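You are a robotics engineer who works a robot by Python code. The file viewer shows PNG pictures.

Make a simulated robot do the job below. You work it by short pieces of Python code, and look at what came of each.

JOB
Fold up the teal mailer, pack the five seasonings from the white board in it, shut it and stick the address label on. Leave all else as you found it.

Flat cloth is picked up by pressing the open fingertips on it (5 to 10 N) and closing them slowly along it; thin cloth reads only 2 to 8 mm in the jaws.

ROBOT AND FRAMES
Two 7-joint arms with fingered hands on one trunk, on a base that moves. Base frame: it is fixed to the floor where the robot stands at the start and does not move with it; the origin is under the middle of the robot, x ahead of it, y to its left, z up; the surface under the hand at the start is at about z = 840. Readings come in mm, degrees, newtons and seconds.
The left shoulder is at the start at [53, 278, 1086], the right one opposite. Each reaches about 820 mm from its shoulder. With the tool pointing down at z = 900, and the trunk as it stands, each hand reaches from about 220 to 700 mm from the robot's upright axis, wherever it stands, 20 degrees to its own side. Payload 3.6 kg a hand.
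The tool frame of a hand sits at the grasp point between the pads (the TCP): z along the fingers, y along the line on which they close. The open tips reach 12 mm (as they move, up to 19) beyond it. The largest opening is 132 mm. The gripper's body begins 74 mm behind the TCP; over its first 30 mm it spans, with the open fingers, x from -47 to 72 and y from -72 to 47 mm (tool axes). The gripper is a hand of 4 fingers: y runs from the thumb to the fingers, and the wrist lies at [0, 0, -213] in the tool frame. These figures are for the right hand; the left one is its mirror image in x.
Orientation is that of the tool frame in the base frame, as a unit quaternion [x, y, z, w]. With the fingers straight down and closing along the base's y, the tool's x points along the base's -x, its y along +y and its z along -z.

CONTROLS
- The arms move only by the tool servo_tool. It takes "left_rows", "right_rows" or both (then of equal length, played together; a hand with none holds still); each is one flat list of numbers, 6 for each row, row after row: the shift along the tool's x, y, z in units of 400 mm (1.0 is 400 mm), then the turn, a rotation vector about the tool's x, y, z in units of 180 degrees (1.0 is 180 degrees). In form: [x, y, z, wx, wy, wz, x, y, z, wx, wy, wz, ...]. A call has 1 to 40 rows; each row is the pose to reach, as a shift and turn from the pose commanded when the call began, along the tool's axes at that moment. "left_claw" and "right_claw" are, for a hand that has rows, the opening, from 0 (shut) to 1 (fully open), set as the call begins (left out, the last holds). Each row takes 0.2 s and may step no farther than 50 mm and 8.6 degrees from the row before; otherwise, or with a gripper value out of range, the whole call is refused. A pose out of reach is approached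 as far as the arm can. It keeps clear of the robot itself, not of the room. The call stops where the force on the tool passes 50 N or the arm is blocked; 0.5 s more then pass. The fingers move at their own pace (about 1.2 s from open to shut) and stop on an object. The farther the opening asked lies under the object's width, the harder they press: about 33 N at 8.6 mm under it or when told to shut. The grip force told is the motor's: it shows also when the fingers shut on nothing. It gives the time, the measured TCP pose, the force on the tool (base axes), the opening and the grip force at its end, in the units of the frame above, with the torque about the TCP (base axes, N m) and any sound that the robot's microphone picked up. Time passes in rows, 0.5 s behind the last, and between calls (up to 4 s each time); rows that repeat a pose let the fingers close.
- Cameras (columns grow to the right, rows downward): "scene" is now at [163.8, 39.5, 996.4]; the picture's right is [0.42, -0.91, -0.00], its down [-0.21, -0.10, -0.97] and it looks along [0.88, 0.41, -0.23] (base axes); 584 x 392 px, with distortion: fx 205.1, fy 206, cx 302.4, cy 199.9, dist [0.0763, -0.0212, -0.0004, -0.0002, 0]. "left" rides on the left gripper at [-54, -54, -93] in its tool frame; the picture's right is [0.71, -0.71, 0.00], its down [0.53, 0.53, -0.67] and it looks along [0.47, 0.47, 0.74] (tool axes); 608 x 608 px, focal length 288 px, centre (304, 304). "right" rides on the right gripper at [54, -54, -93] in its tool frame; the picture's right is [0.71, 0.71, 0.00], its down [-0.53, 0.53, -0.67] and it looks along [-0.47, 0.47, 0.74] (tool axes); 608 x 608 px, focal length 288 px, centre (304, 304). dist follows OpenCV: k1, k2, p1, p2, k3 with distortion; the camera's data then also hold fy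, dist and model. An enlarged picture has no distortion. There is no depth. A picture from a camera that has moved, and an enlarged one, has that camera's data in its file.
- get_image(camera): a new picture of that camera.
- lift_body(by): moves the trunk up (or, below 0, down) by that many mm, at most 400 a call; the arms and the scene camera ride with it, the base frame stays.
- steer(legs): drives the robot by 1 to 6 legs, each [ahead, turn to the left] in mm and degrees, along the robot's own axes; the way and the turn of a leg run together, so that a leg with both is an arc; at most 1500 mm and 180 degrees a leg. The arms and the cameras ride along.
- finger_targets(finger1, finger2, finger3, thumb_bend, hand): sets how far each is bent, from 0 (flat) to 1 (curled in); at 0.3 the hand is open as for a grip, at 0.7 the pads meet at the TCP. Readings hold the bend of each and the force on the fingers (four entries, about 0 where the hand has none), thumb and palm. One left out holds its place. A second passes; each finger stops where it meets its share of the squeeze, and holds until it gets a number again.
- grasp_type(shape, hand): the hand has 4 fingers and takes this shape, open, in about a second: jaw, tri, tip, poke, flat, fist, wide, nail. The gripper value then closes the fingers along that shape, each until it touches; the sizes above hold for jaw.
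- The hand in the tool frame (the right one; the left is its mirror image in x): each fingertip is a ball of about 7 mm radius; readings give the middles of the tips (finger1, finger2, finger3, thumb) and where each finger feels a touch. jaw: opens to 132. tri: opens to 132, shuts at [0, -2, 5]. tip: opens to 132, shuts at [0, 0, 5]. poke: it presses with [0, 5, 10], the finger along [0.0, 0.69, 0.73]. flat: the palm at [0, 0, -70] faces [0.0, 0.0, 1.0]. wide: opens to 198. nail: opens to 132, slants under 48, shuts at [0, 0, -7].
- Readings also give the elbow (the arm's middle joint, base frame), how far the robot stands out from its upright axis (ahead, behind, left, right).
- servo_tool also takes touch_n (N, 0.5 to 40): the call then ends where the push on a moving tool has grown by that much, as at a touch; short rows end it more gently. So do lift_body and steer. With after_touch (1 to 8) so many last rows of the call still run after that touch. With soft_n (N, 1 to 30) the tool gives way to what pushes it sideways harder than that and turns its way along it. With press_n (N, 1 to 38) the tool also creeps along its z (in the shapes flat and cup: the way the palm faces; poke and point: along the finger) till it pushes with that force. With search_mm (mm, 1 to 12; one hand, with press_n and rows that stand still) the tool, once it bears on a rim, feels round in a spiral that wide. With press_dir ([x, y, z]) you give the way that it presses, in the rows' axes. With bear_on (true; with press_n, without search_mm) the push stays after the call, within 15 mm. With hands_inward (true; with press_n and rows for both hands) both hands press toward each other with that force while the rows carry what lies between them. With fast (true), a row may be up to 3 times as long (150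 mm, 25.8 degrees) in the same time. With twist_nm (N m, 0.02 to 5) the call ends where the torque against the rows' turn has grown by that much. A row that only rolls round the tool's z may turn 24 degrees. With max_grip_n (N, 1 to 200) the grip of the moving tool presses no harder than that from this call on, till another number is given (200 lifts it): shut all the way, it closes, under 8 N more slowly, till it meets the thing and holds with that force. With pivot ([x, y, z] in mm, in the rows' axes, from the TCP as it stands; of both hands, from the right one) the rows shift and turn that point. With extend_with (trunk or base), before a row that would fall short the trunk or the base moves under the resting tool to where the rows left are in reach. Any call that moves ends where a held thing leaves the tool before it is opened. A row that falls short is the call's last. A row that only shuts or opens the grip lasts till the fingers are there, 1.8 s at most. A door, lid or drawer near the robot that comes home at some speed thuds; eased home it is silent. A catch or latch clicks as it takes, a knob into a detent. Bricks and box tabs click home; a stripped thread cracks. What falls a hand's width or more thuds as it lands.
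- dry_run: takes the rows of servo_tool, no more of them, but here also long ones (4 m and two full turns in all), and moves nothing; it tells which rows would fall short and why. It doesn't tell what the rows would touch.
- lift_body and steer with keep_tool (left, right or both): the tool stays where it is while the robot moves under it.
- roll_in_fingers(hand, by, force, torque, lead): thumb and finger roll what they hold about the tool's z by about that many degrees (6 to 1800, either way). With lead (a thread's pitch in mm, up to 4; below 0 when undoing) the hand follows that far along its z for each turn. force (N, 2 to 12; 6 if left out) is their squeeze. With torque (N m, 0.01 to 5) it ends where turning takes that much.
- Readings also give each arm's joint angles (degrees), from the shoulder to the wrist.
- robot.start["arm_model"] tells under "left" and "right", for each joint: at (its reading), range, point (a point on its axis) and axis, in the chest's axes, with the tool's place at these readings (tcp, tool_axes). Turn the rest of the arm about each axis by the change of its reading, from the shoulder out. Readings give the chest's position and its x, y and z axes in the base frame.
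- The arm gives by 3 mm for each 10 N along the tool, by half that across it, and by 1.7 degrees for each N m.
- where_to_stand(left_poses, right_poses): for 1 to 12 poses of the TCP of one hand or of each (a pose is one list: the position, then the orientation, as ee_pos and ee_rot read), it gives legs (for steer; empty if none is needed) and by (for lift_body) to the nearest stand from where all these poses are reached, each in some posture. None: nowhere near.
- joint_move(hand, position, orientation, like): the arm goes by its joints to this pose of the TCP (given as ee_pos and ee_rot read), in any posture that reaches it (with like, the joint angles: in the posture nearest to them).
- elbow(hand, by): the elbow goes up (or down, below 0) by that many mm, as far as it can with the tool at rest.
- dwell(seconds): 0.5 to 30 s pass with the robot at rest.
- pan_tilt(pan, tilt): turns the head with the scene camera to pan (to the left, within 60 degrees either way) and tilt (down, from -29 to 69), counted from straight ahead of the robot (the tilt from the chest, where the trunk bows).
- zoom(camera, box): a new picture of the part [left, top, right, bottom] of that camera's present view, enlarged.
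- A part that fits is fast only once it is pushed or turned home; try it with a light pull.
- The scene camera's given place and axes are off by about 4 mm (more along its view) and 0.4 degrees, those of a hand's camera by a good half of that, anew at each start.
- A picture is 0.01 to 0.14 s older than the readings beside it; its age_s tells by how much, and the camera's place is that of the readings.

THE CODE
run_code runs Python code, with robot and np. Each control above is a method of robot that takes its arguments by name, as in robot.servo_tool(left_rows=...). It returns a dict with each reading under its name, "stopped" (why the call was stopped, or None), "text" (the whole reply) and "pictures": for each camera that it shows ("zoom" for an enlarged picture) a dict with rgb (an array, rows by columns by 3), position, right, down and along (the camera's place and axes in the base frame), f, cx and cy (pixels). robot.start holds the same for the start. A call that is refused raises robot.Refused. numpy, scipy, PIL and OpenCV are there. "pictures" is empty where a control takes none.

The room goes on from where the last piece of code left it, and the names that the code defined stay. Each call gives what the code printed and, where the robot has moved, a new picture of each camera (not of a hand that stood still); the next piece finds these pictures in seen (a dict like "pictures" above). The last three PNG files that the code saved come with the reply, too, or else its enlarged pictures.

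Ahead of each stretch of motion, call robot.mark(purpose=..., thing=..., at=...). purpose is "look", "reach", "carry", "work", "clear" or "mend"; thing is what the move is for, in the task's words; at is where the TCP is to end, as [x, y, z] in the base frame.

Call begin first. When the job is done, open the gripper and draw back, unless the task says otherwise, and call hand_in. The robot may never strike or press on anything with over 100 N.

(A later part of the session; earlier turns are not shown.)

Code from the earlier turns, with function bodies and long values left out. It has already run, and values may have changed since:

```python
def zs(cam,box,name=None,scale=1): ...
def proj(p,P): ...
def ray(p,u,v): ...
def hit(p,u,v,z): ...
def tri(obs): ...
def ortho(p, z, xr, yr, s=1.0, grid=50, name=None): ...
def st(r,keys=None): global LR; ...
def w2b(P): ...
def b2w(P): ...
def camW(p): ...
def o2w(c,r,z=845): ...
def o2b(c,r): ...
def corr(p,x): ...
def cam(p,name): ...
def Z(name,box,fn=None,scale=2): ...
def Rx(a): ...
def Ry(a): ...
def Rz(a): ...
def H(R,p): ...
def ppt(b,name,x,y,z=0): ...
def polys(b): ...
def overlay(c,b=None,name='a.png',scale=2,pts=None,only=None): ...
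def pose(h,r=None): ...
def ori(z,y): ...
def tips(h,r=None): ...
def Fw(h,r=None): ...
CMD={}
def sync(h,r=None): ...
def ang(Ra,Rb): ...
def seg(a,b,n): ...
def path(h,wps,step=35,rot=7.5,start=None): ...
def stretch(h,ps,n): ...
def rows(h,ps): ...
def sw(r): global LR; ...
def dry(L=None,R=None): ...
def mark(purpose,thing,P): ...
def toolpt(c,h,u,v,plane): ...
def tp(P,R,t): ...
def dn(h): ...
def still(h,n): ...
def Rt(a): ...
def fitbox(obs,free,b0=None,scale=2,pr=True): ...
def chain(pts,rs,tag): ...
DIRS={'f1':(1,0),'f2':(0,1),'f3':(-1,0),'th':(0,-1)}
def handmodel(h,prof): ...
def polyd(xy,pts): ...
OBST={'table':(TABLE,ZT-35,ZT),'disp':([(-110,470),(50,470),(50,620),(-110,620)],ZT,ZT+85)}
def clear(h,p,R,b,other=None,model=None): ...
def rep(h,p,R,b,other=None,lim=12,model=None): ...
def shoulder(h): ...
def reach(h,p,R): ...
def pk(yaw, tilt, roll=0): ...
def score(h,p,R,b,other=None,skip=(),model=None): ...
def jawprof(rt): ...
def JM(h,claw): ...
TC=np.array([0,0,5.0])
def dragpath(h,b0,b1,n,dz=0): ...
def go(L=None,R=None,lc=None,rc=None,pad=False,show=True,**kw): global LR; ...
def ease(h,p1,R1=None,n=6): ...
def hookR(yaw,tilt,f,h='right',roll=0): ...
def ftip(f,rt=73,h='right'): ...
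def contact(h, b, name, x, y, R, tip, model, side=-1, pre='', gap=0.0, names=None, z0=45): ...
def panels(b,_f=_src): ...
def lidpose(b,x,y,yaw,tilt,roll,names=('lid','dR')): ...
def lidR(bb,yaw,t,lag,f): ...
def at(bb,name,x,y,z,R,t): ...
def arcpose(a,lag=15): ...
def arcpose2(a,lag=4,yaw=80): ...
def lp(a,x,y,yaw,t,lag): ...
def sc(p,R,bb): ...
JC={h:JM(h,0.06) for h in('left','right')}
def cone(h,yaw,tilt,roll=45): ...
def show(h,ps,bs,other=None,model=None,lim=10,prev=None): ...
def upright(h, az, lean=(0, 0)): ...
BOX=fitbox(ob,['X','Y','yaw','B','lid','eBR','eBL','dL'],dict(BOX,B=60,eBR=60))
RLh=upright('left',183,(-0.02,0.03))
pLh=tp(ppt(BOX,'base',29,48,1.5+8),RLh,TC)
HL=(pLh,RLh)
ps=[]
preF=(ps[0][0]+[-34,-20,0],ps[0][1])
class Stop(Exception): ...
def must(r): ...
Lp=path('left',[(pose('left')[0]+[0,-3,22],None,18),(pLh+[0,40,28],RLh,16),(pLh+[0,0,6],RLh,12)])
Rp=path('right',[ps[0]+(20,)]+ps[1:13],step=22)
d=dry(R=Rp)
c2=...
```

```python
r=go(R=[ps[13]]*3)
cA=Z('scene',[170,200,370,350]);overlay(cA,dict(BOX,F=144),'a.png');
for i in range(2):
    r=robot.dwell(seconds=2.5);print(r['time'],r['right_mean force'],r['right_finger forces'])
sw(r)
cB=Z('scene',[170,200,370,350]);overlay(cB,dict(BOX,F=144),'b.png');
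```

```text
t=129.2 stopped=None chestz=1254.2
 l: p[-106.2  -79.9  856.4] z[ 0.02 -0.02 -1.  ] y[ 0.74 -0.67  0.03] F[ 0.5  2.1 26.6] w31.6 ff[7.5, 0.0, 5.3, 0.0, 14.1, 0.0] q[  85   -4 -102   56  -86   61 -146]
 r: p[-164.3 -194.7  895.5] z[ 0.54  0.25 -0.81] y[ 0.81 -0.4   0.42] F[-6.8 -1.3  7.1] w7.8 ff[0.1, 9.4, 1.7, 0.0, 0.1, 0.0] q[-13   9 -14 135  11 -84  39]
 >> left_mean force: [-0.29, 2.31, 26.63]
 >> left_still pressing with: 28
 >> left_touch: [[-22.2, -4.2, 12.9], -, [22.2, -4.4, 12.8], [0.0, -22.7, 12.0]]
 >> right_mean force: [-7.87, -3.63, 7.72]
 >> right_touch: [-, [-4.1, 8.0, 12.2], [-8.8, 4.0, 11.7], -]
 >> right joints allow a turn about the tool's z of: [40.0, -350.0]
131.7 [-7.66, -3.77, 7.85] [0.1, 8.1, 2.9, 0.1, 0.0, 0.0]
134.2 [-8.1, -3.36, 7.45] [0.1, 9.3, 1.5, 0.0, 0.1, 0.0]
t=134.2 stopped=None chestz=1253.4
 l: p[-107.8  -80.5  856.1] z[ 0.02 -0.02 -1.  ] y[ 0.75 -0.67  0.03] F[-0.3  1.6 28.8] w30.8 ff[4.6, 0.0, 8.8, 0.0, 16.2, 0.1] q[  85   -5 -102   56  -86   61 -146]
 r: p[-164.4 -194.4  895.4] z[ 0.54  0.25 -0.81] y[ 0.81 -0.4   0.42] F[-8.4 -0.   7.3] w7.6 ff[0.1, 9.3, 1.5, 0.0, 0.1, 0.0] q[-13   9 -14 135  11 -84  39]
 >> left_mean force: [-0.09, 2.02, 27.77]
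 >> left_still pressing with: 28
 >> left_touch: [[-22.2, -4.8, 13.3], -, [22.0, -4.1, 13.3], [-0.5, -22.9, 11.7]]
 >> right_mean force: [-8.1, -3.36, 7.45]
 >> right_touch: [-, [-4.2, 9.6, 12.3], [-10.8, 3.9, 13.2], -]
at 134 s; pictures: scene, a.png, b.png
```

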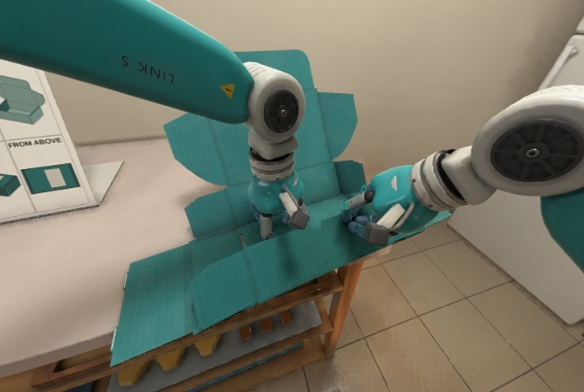

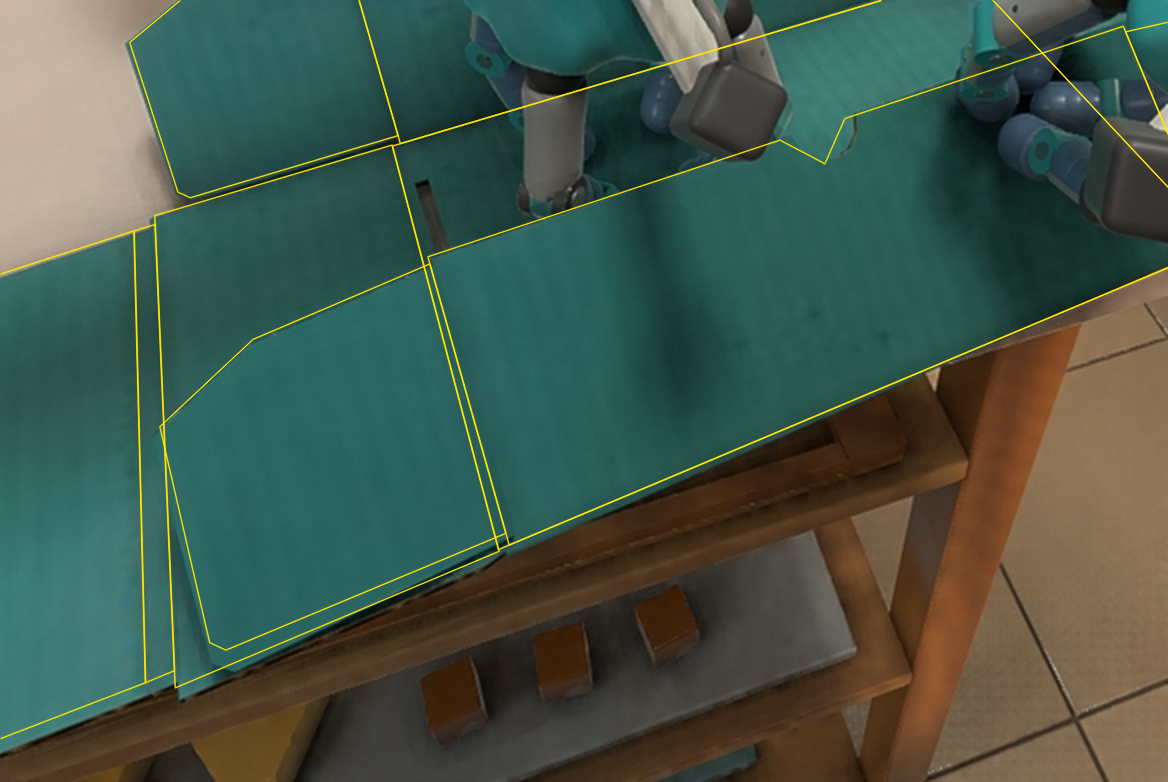

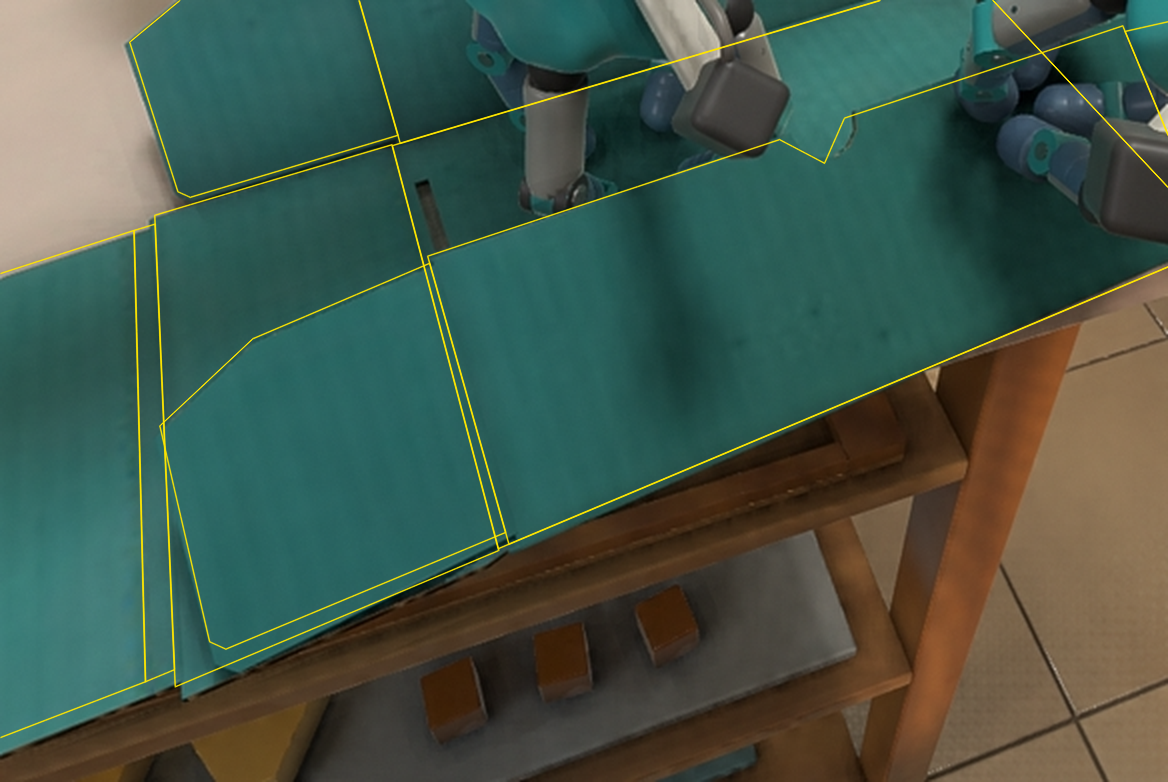

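```python
psF=ps
Re=cone('right',35,62)
preE=(contact('right',dict(BOX,F=55),'eFR',-116,-169,Re,TC,JC['right'],gap=5,z0=45),Re)
Rp=path('right',[psF[i] for i in(11,9,7,6)]+[(psF[5][0]+[-6,-25,-2],cone('right',33,64)),preE],step=30)
show('right',Rp[-6:],[dict(BOX,F=66)]*9,HL,prev=Rp[-7])
d=dry(R=Rp)
mark('reach','teal mailer',preE[0])
r=go(R=Rp)
c2=Z('scene',[150,100,500,392]);overlay(c2,dict(BOX,F=66),'b.png');
```

```text
[-247. -199.  900.] 19 5 280 F/f2d:-7.3 F/f1d:-1.0 F/f2m:2.6 F/f3d:3.7 F/f1m:9.9
[-257. -212.  893.] 18 1 290 F/f2d:4.9
[-268. -225.  886.] 18 1 302 
[-261. -252.  878.] 29 1 315 
[-255. -279.  871.] 29 1 330 
[-248. -307.  863.] 29 1 347 
every row is in reach
right fingertips at the last pose, as now bent (base frame): [[444.0, -400.0, 867.0], [457.0, -408.0, 867.0], [453.0, -415.0, 853.0], [440.0, -406.0, 854.0]]
t=137.5 stopped=None chestz=1254.3
 l: p[-107.6  -80.6  855.9] z[ 0.02 -0.02 -1.  ] y[ 0.74 -0.67  0.03] F[-1.9  2.7 27. ] w31.6 ff[5.3, 0.0, 6.3, 0.0, 16.3, 0.0] q[  85   -5 -102   56  -86   61 -146]
 r: p[-245.5 -307.7  861.5] z[ 0.72  0.51 -0.47] y[ 0.68 -0.39  0.62] F[ 0.1 -0.5 -1. ] w7.5 ff[0.0, 0.0, 0.0, 0.0, 0.0, 0.1] q[-36  60 -22 123  52   1  26]
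 >> left_still pressing with: 28
 >> left_touch: [[-22.1, -5.0, 12.9], -, [21.9, -3.5, 13.4], [0.3, -23.0, 12.2]]
 >> right joints allow a turn about the tool's z of: [250.0, -360.0]
at 138 s; pictures: scene, right, b.png
```

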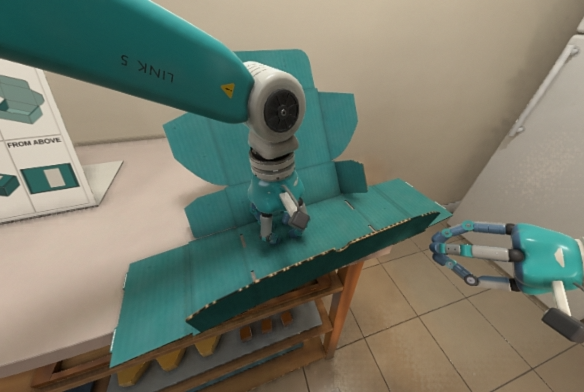

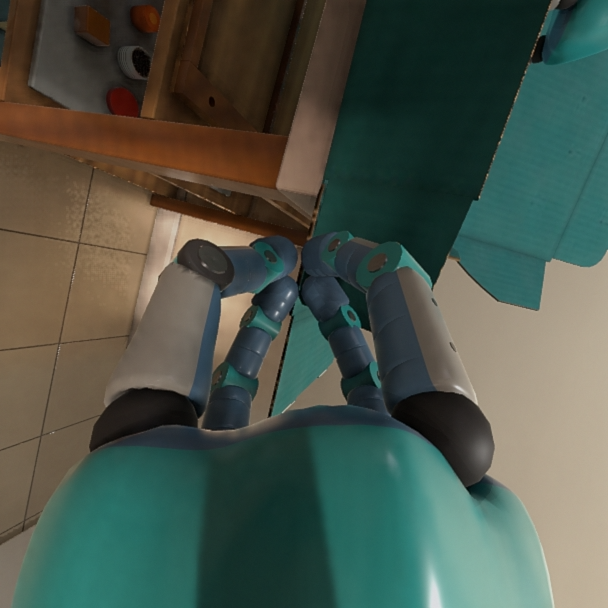

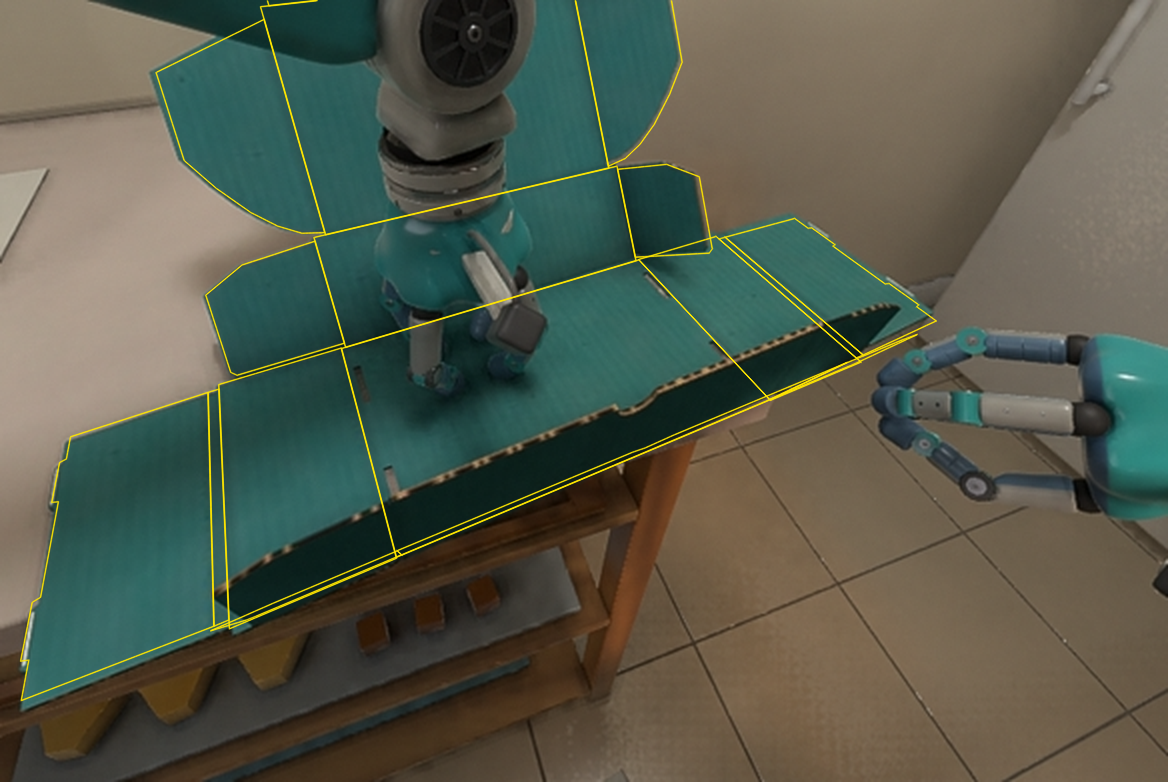

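```python
print(BOX)
c1=Z('scene',[150,100,450,392],'s1.png')
c2=Z('left',[0,0,608,608],'l1.png')
c3=Z('right',[0,0,608,608],'r1.png')
```

```text
{'X': -134.1, 'Y': -129.9, 'yaw': 2.6, 'F': 0, 'B': 56.2, 'lid': 0.5, 'tuck': 0, 'dL': 1, 'dR': 36, 'eFL': 0, 'eFR': 0, 'eBL': 1, 'eBR': 70.2, 'sL': 0, 'sR': 0, 'tL': 0, 'tR': 0, 'iL': 0, 'iR': 0, 'pitch': 0, 'roll': 0, 'dz': 0}
at 138 s; pictures: s1.png, l1.png, r1.png
```

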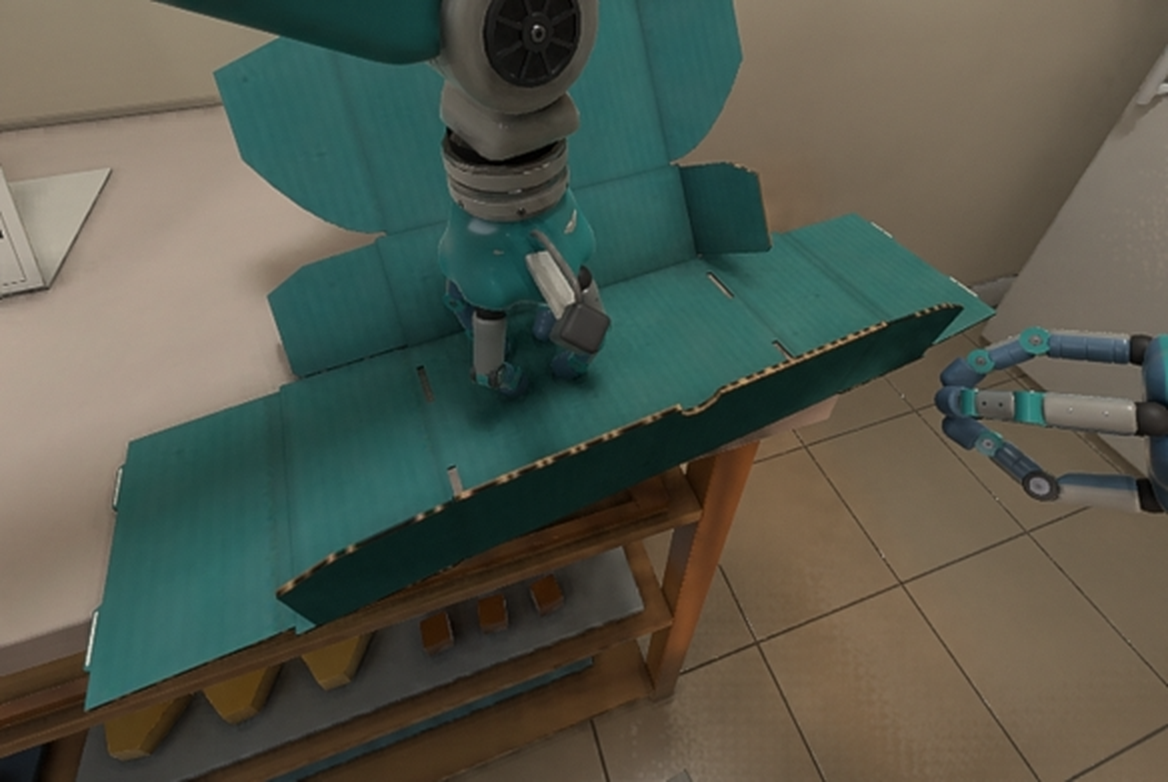

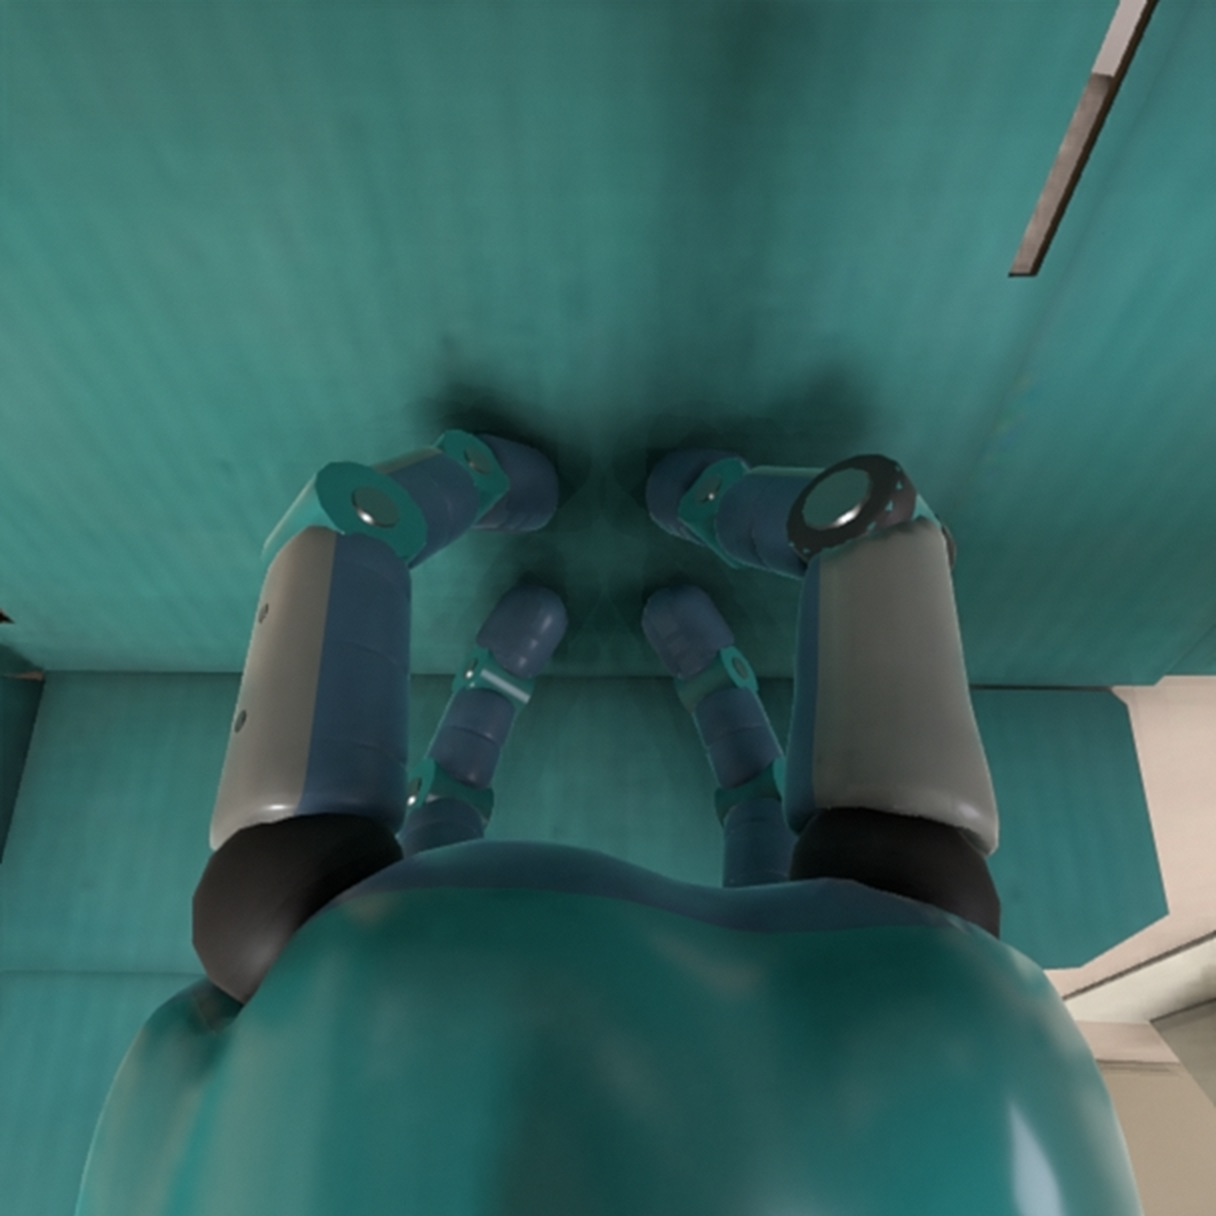

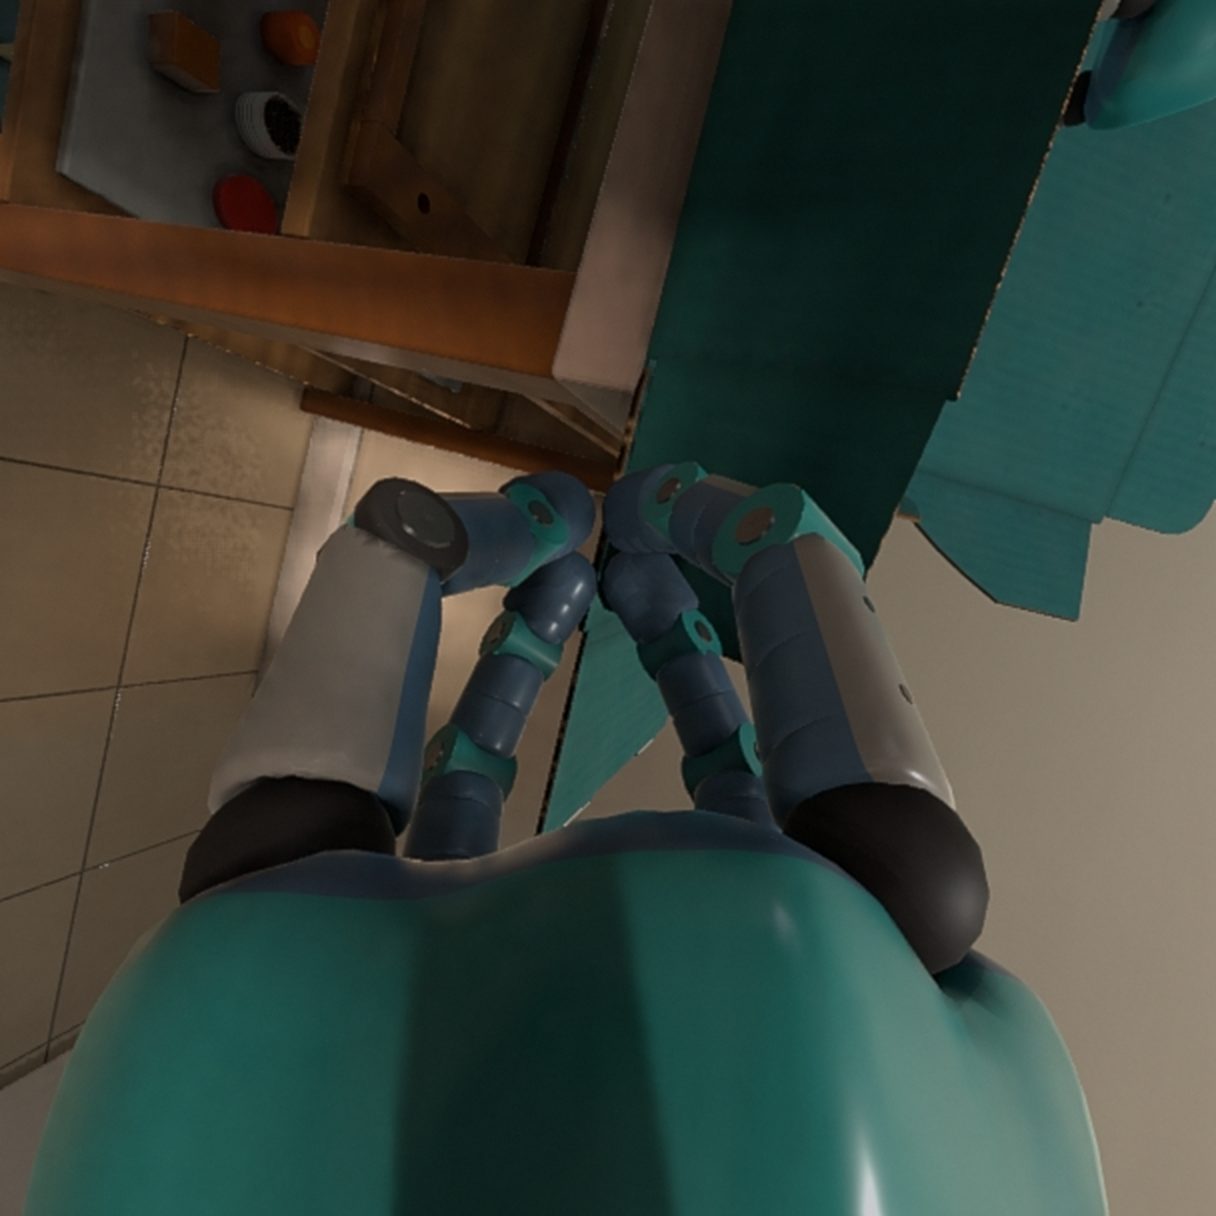

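```python
print(OBST, DIRS)
b=dict(BOX);b['F']=72
overlay(c1,b,'a.png')
overlay(c3,b,'b.png')
```

```text
{'table': ([(-200, -259), (420, -294), (470, 1050), (-141, 1050)], 805.0, 840.0), 'disp': ([(-110, 470), (50, 470), (50, 620), (-110, 620)], 840.0, 925.0)} {'f1': (1, 0), 'f2': (0, 1), 'f3': (-1, 0), 'th': (0, -1)}
at 138 s; pictures: a.png, b.png
```

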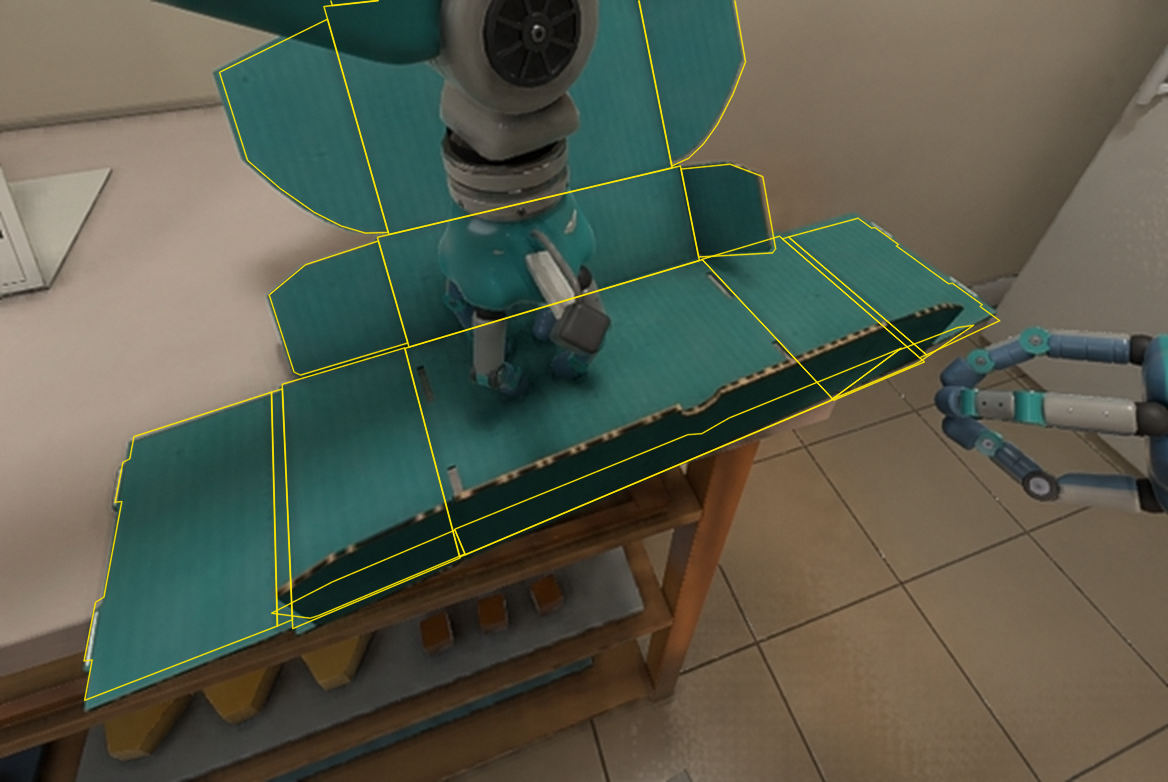

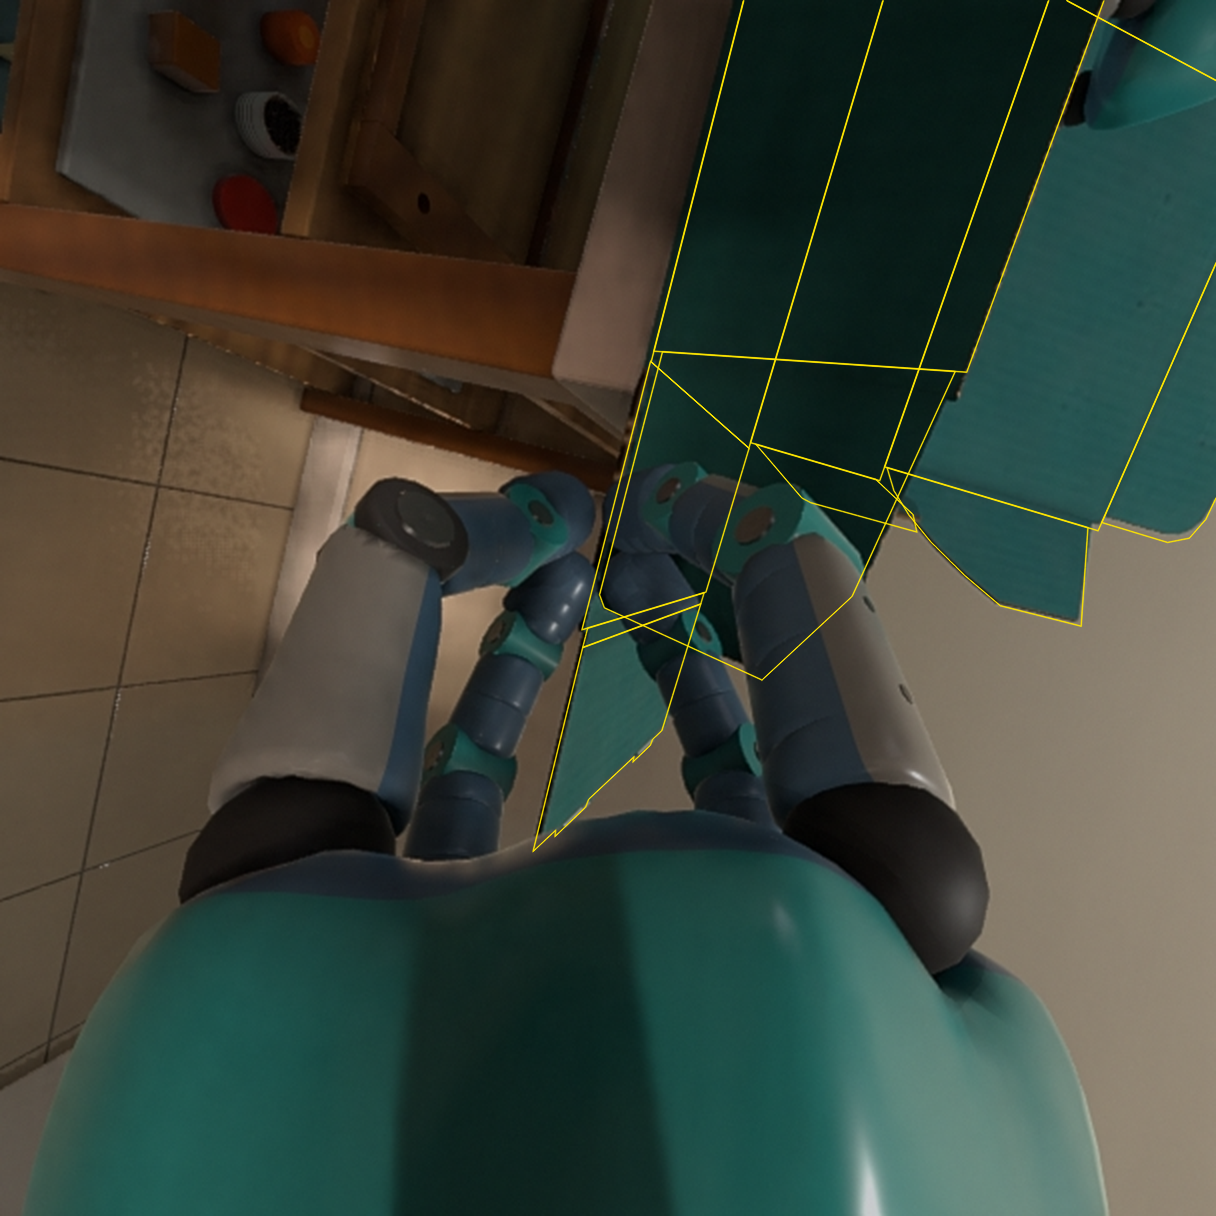

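```python
obs=[(c1,(444,508),('F',-153,116.5,0)),(c1,(886,323),('F',-153,-116.5,0)),(c1,(678,407),('F',-153,11,0)),(c1,(718,394),('F',-153,-11,0)),
(c1,(278,595),('eFL',-134,188,0)),(c1,(963,308),('eFR',-134,-188,0)),(c3,(959,400),('F',-153,-116.5,0)),
(c1,(86,711),('iL',-70,278.3,1.5)),(c1,(130,441),('iL',70,278.3,1.5)),(c1,(995,314),('iR',-70,-278.3,1.5)),(c1,(852,213),('iR',70,-278.3,1.5)),(c1,(282,386),('sL',76.5,197,1.5))]
b=fitbox(obs,['X','Y','yaw','F','eFL','eFR'],dict(BOX,F=80))
overlay(c1,b,'a.png');overlay(c3,b,'b.png')
print(c1.keys())
```

```text
{'X': -132.9, 'Y': -130.0, 'yaw': 3.7, 'F': 80.1, 'eFL': -0.2, 'eFR': -1.5} res [ 9. -5. -1.  3.  1.  3.  1. -0. -3.  0. -2.  2.  7.  2. -1. -2. -1.  1. -1. -1.  0.  0. -3.  1.]
dict_keys(['position', 'right', 'down', 'along', 'f', 'cx', 'cy', 'age_s', 'rgb'])
at 138 s; pictures: a.png, b.png
```

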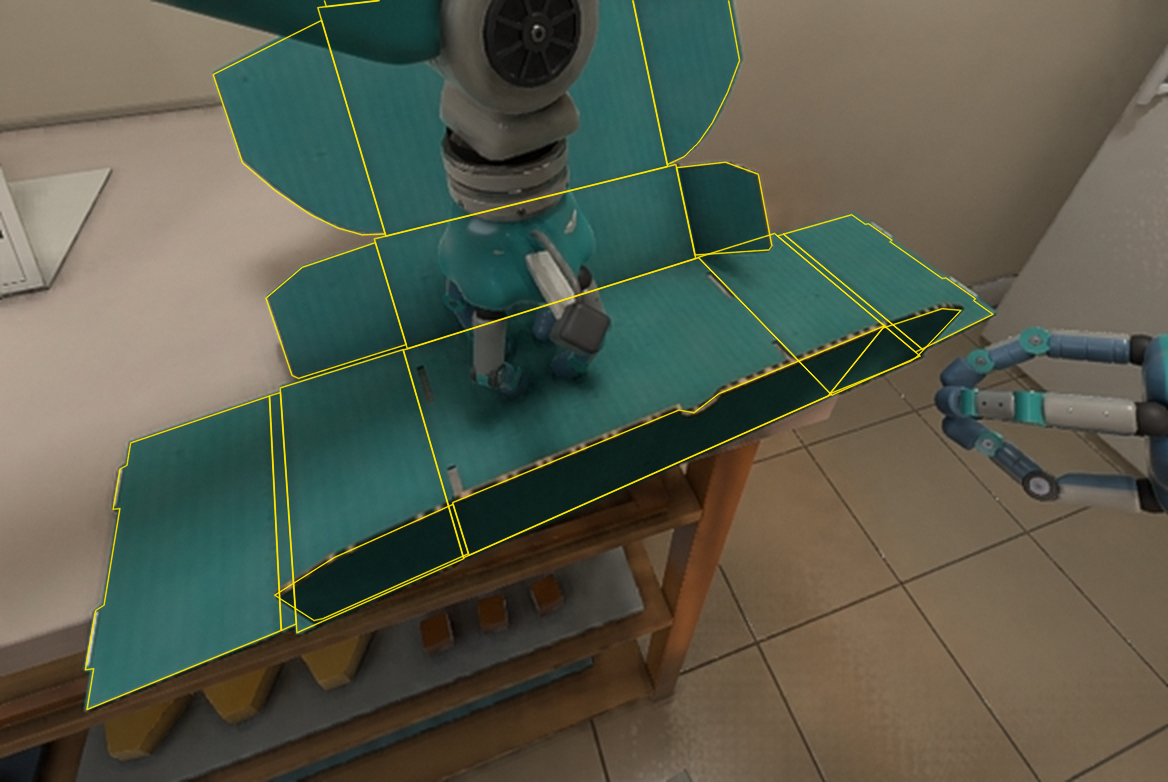

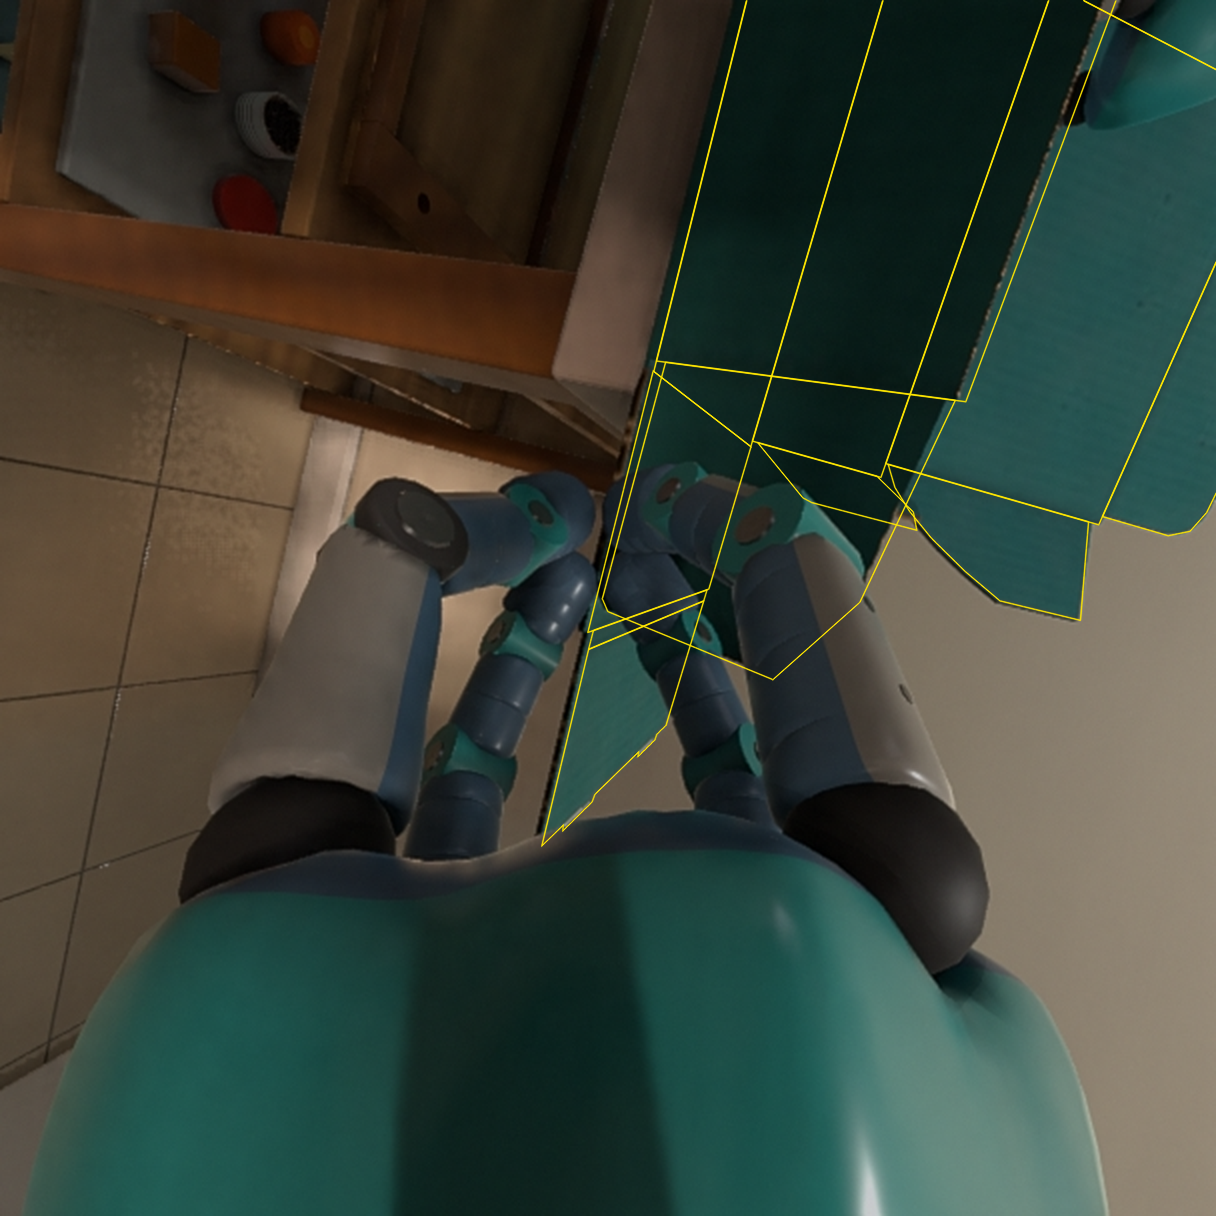

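```python
BOX.update(X=-133.3,Y=-130.0,yaw=3.4,F=79,eFR=0,eFL=0)
es=[0,12,25,38,52,66,80,95,110,125,140,153,165]
bs=[];psE=[]
for e in es:
    F=min(76+17*np.cos(np.radians(e)),91)
    bb=dict(BOX,F=F,eFR=e)
    yaw=np.interp(e,[0,90,165],[38,88,128]);tilt=np.interp(e,[0,90,165],[62,58,48])
    R=cone('right',yaw,tilt)
    p=contact('right',bb,'eFR',-114,-168,R,TC,JC['right'])
    psE.append((p,R));bs.append(bb)
show('right',psE,bs,other=HL,lim=14)
print(HL[0],CMD['left'][0],CMD['right'][0])
```

```text
[-218. -306.  882.] 34 3 342 eFR/f2d:-0.1 eFR/f3d:5.7 eFR/f1d:8.7 eFR/f2m:11.9
[-206. -308.  882.] 12 7 357 eFR/f2d:-0.2 eFR/f3d:6.0 eFR/f1d:7.4 eFR/f2m:12.7 eFR/thd:13.6
[-193. -307.  882.] 13 7 374 eFR/f2d:-0.2 eFR/f1d:5.9 eFR/f3d:6.5 eFR/thd:12.6 eFR/f2m:13.3
[-182. -303.  882.] 12 7 391 eFR/f2d:-0.4 eFR/f1d:4.3 eFR/f3d:7.1 eFR/thd:11.8 eFR/f2m:13.5
[-172. -296.  884.] 12 8 406 eFR/f2d:-0.4 eFR/f1d:2.7 eFR/f3d:7.7 eFR/thd:10.8 eFR/f2m:13.5
[-165. -286.  887.] 12 8 420 eFR/f2d:-0.3 eFR/f1d:1.1 eFR/f3d:8.3 eFR/thd:9.7 eFR/f2m:13.6
[-161. -274.  891.] 13 8 430 eFR/f1d:-0.2 eFR/f2d:0.1 eFR/thd:8.3 eFR/f3d:8.6 eFR/f1m:13.8
[-161. -262.  895.] 13 8 438 eFR/f1d:-0.3 eFR/f2d:1.7 eFR/thd:7.7 eFR/f3d:9.7 eFR/f1m:13.9
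[-165. -248.  898.] 14 8 440 eFR/f1d:-0.1 eFR/f2d:3.5 eFR/thd:6.9 eFR/f3d:10.5
[-172. -235.  899.] 15 8 441 eFR/f1d:-0.1 eFR/f2d:4.9 eFR/thd:5.5 eFR/f3d:10.5
[-181. -222.  898.] 16 8 441 eFR/f1d:-0.4 eFR/thd:3.6 eFR/f2d:5.8 eFR/f3d:9.8
[-190. -214.  895.] 13 7 440 eFR/f1d:-0.2 eFR/thd:2.3 eFR/f2d:7.1 eFR/f3d:9.6
[-199. -207.  891.] 12 7 440 eFR/f1d:-0.2 eFR/thd:1.3 eFR/f2d:8.1 eFR/f3d:9.6 F/thd:11.7 F/f1d:12.4 eFR/f1m:13.9
[-107.40721197  -80.4839834   855.99675317] [-106.87475109  -80.84124925  843.75      ] [-245.50685981 -307.68222534  861.5       ]
at 138 s; pictures: none, as the robot has not moved
```

```python
ps=path('right',[(psE[0][0]+[-8,0,-2],psE[0][1])],step=20)+psE[1:]+[(psE[-1][0]+[-5,2,-1],psE[-1][1])]
mark('work','front right ear of the mailer',ps[-1][0])
r=go(R=ps)
c1=Z('scene',[200,120,450,340],'s1.png')
c3=Z('right',[0,0,608,608],'r1.png')
```

```text
t=141.0 stopped=None chestz=1253.9
 l: p[-107.6  -80.7  855.8] z[ 0.02 -0.02 -1.  ] y[ 0.74 -0.67  0.03] F[-2.2  3.8 29.2] w32.2 ff[6.2, 0.0, 13.0, 0.0, 9.6, 0.0] q[  85   -5 -102   56  -86   61 -146]
 r: p[-204.2 -203.2  892.4] z[-0.46  0.58 -0.67] y[0.26 0.81 0.52] F[ 0.8 -0.7  0.4] w8.5 ff[0.0, 0.1, 0.1, 0.0, 1.3, 0.1] q[  75   61 -116  100  -28   47  103]
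 >> left_still pressing with: 28
 >> left_touch: [[-22.1, -3.6, 12.7], -, [22.2, -4.4, 13.2], [0.6, -22.8, 11.6]]
 >> right_touch: [-, -, -, [3.1, -12.2, 12.4]]
 >> right joints allow a turn about the tool's z of: [100.0, -300.0]
at 141 s; pictures: scene, right, s1.png, r1.png
```

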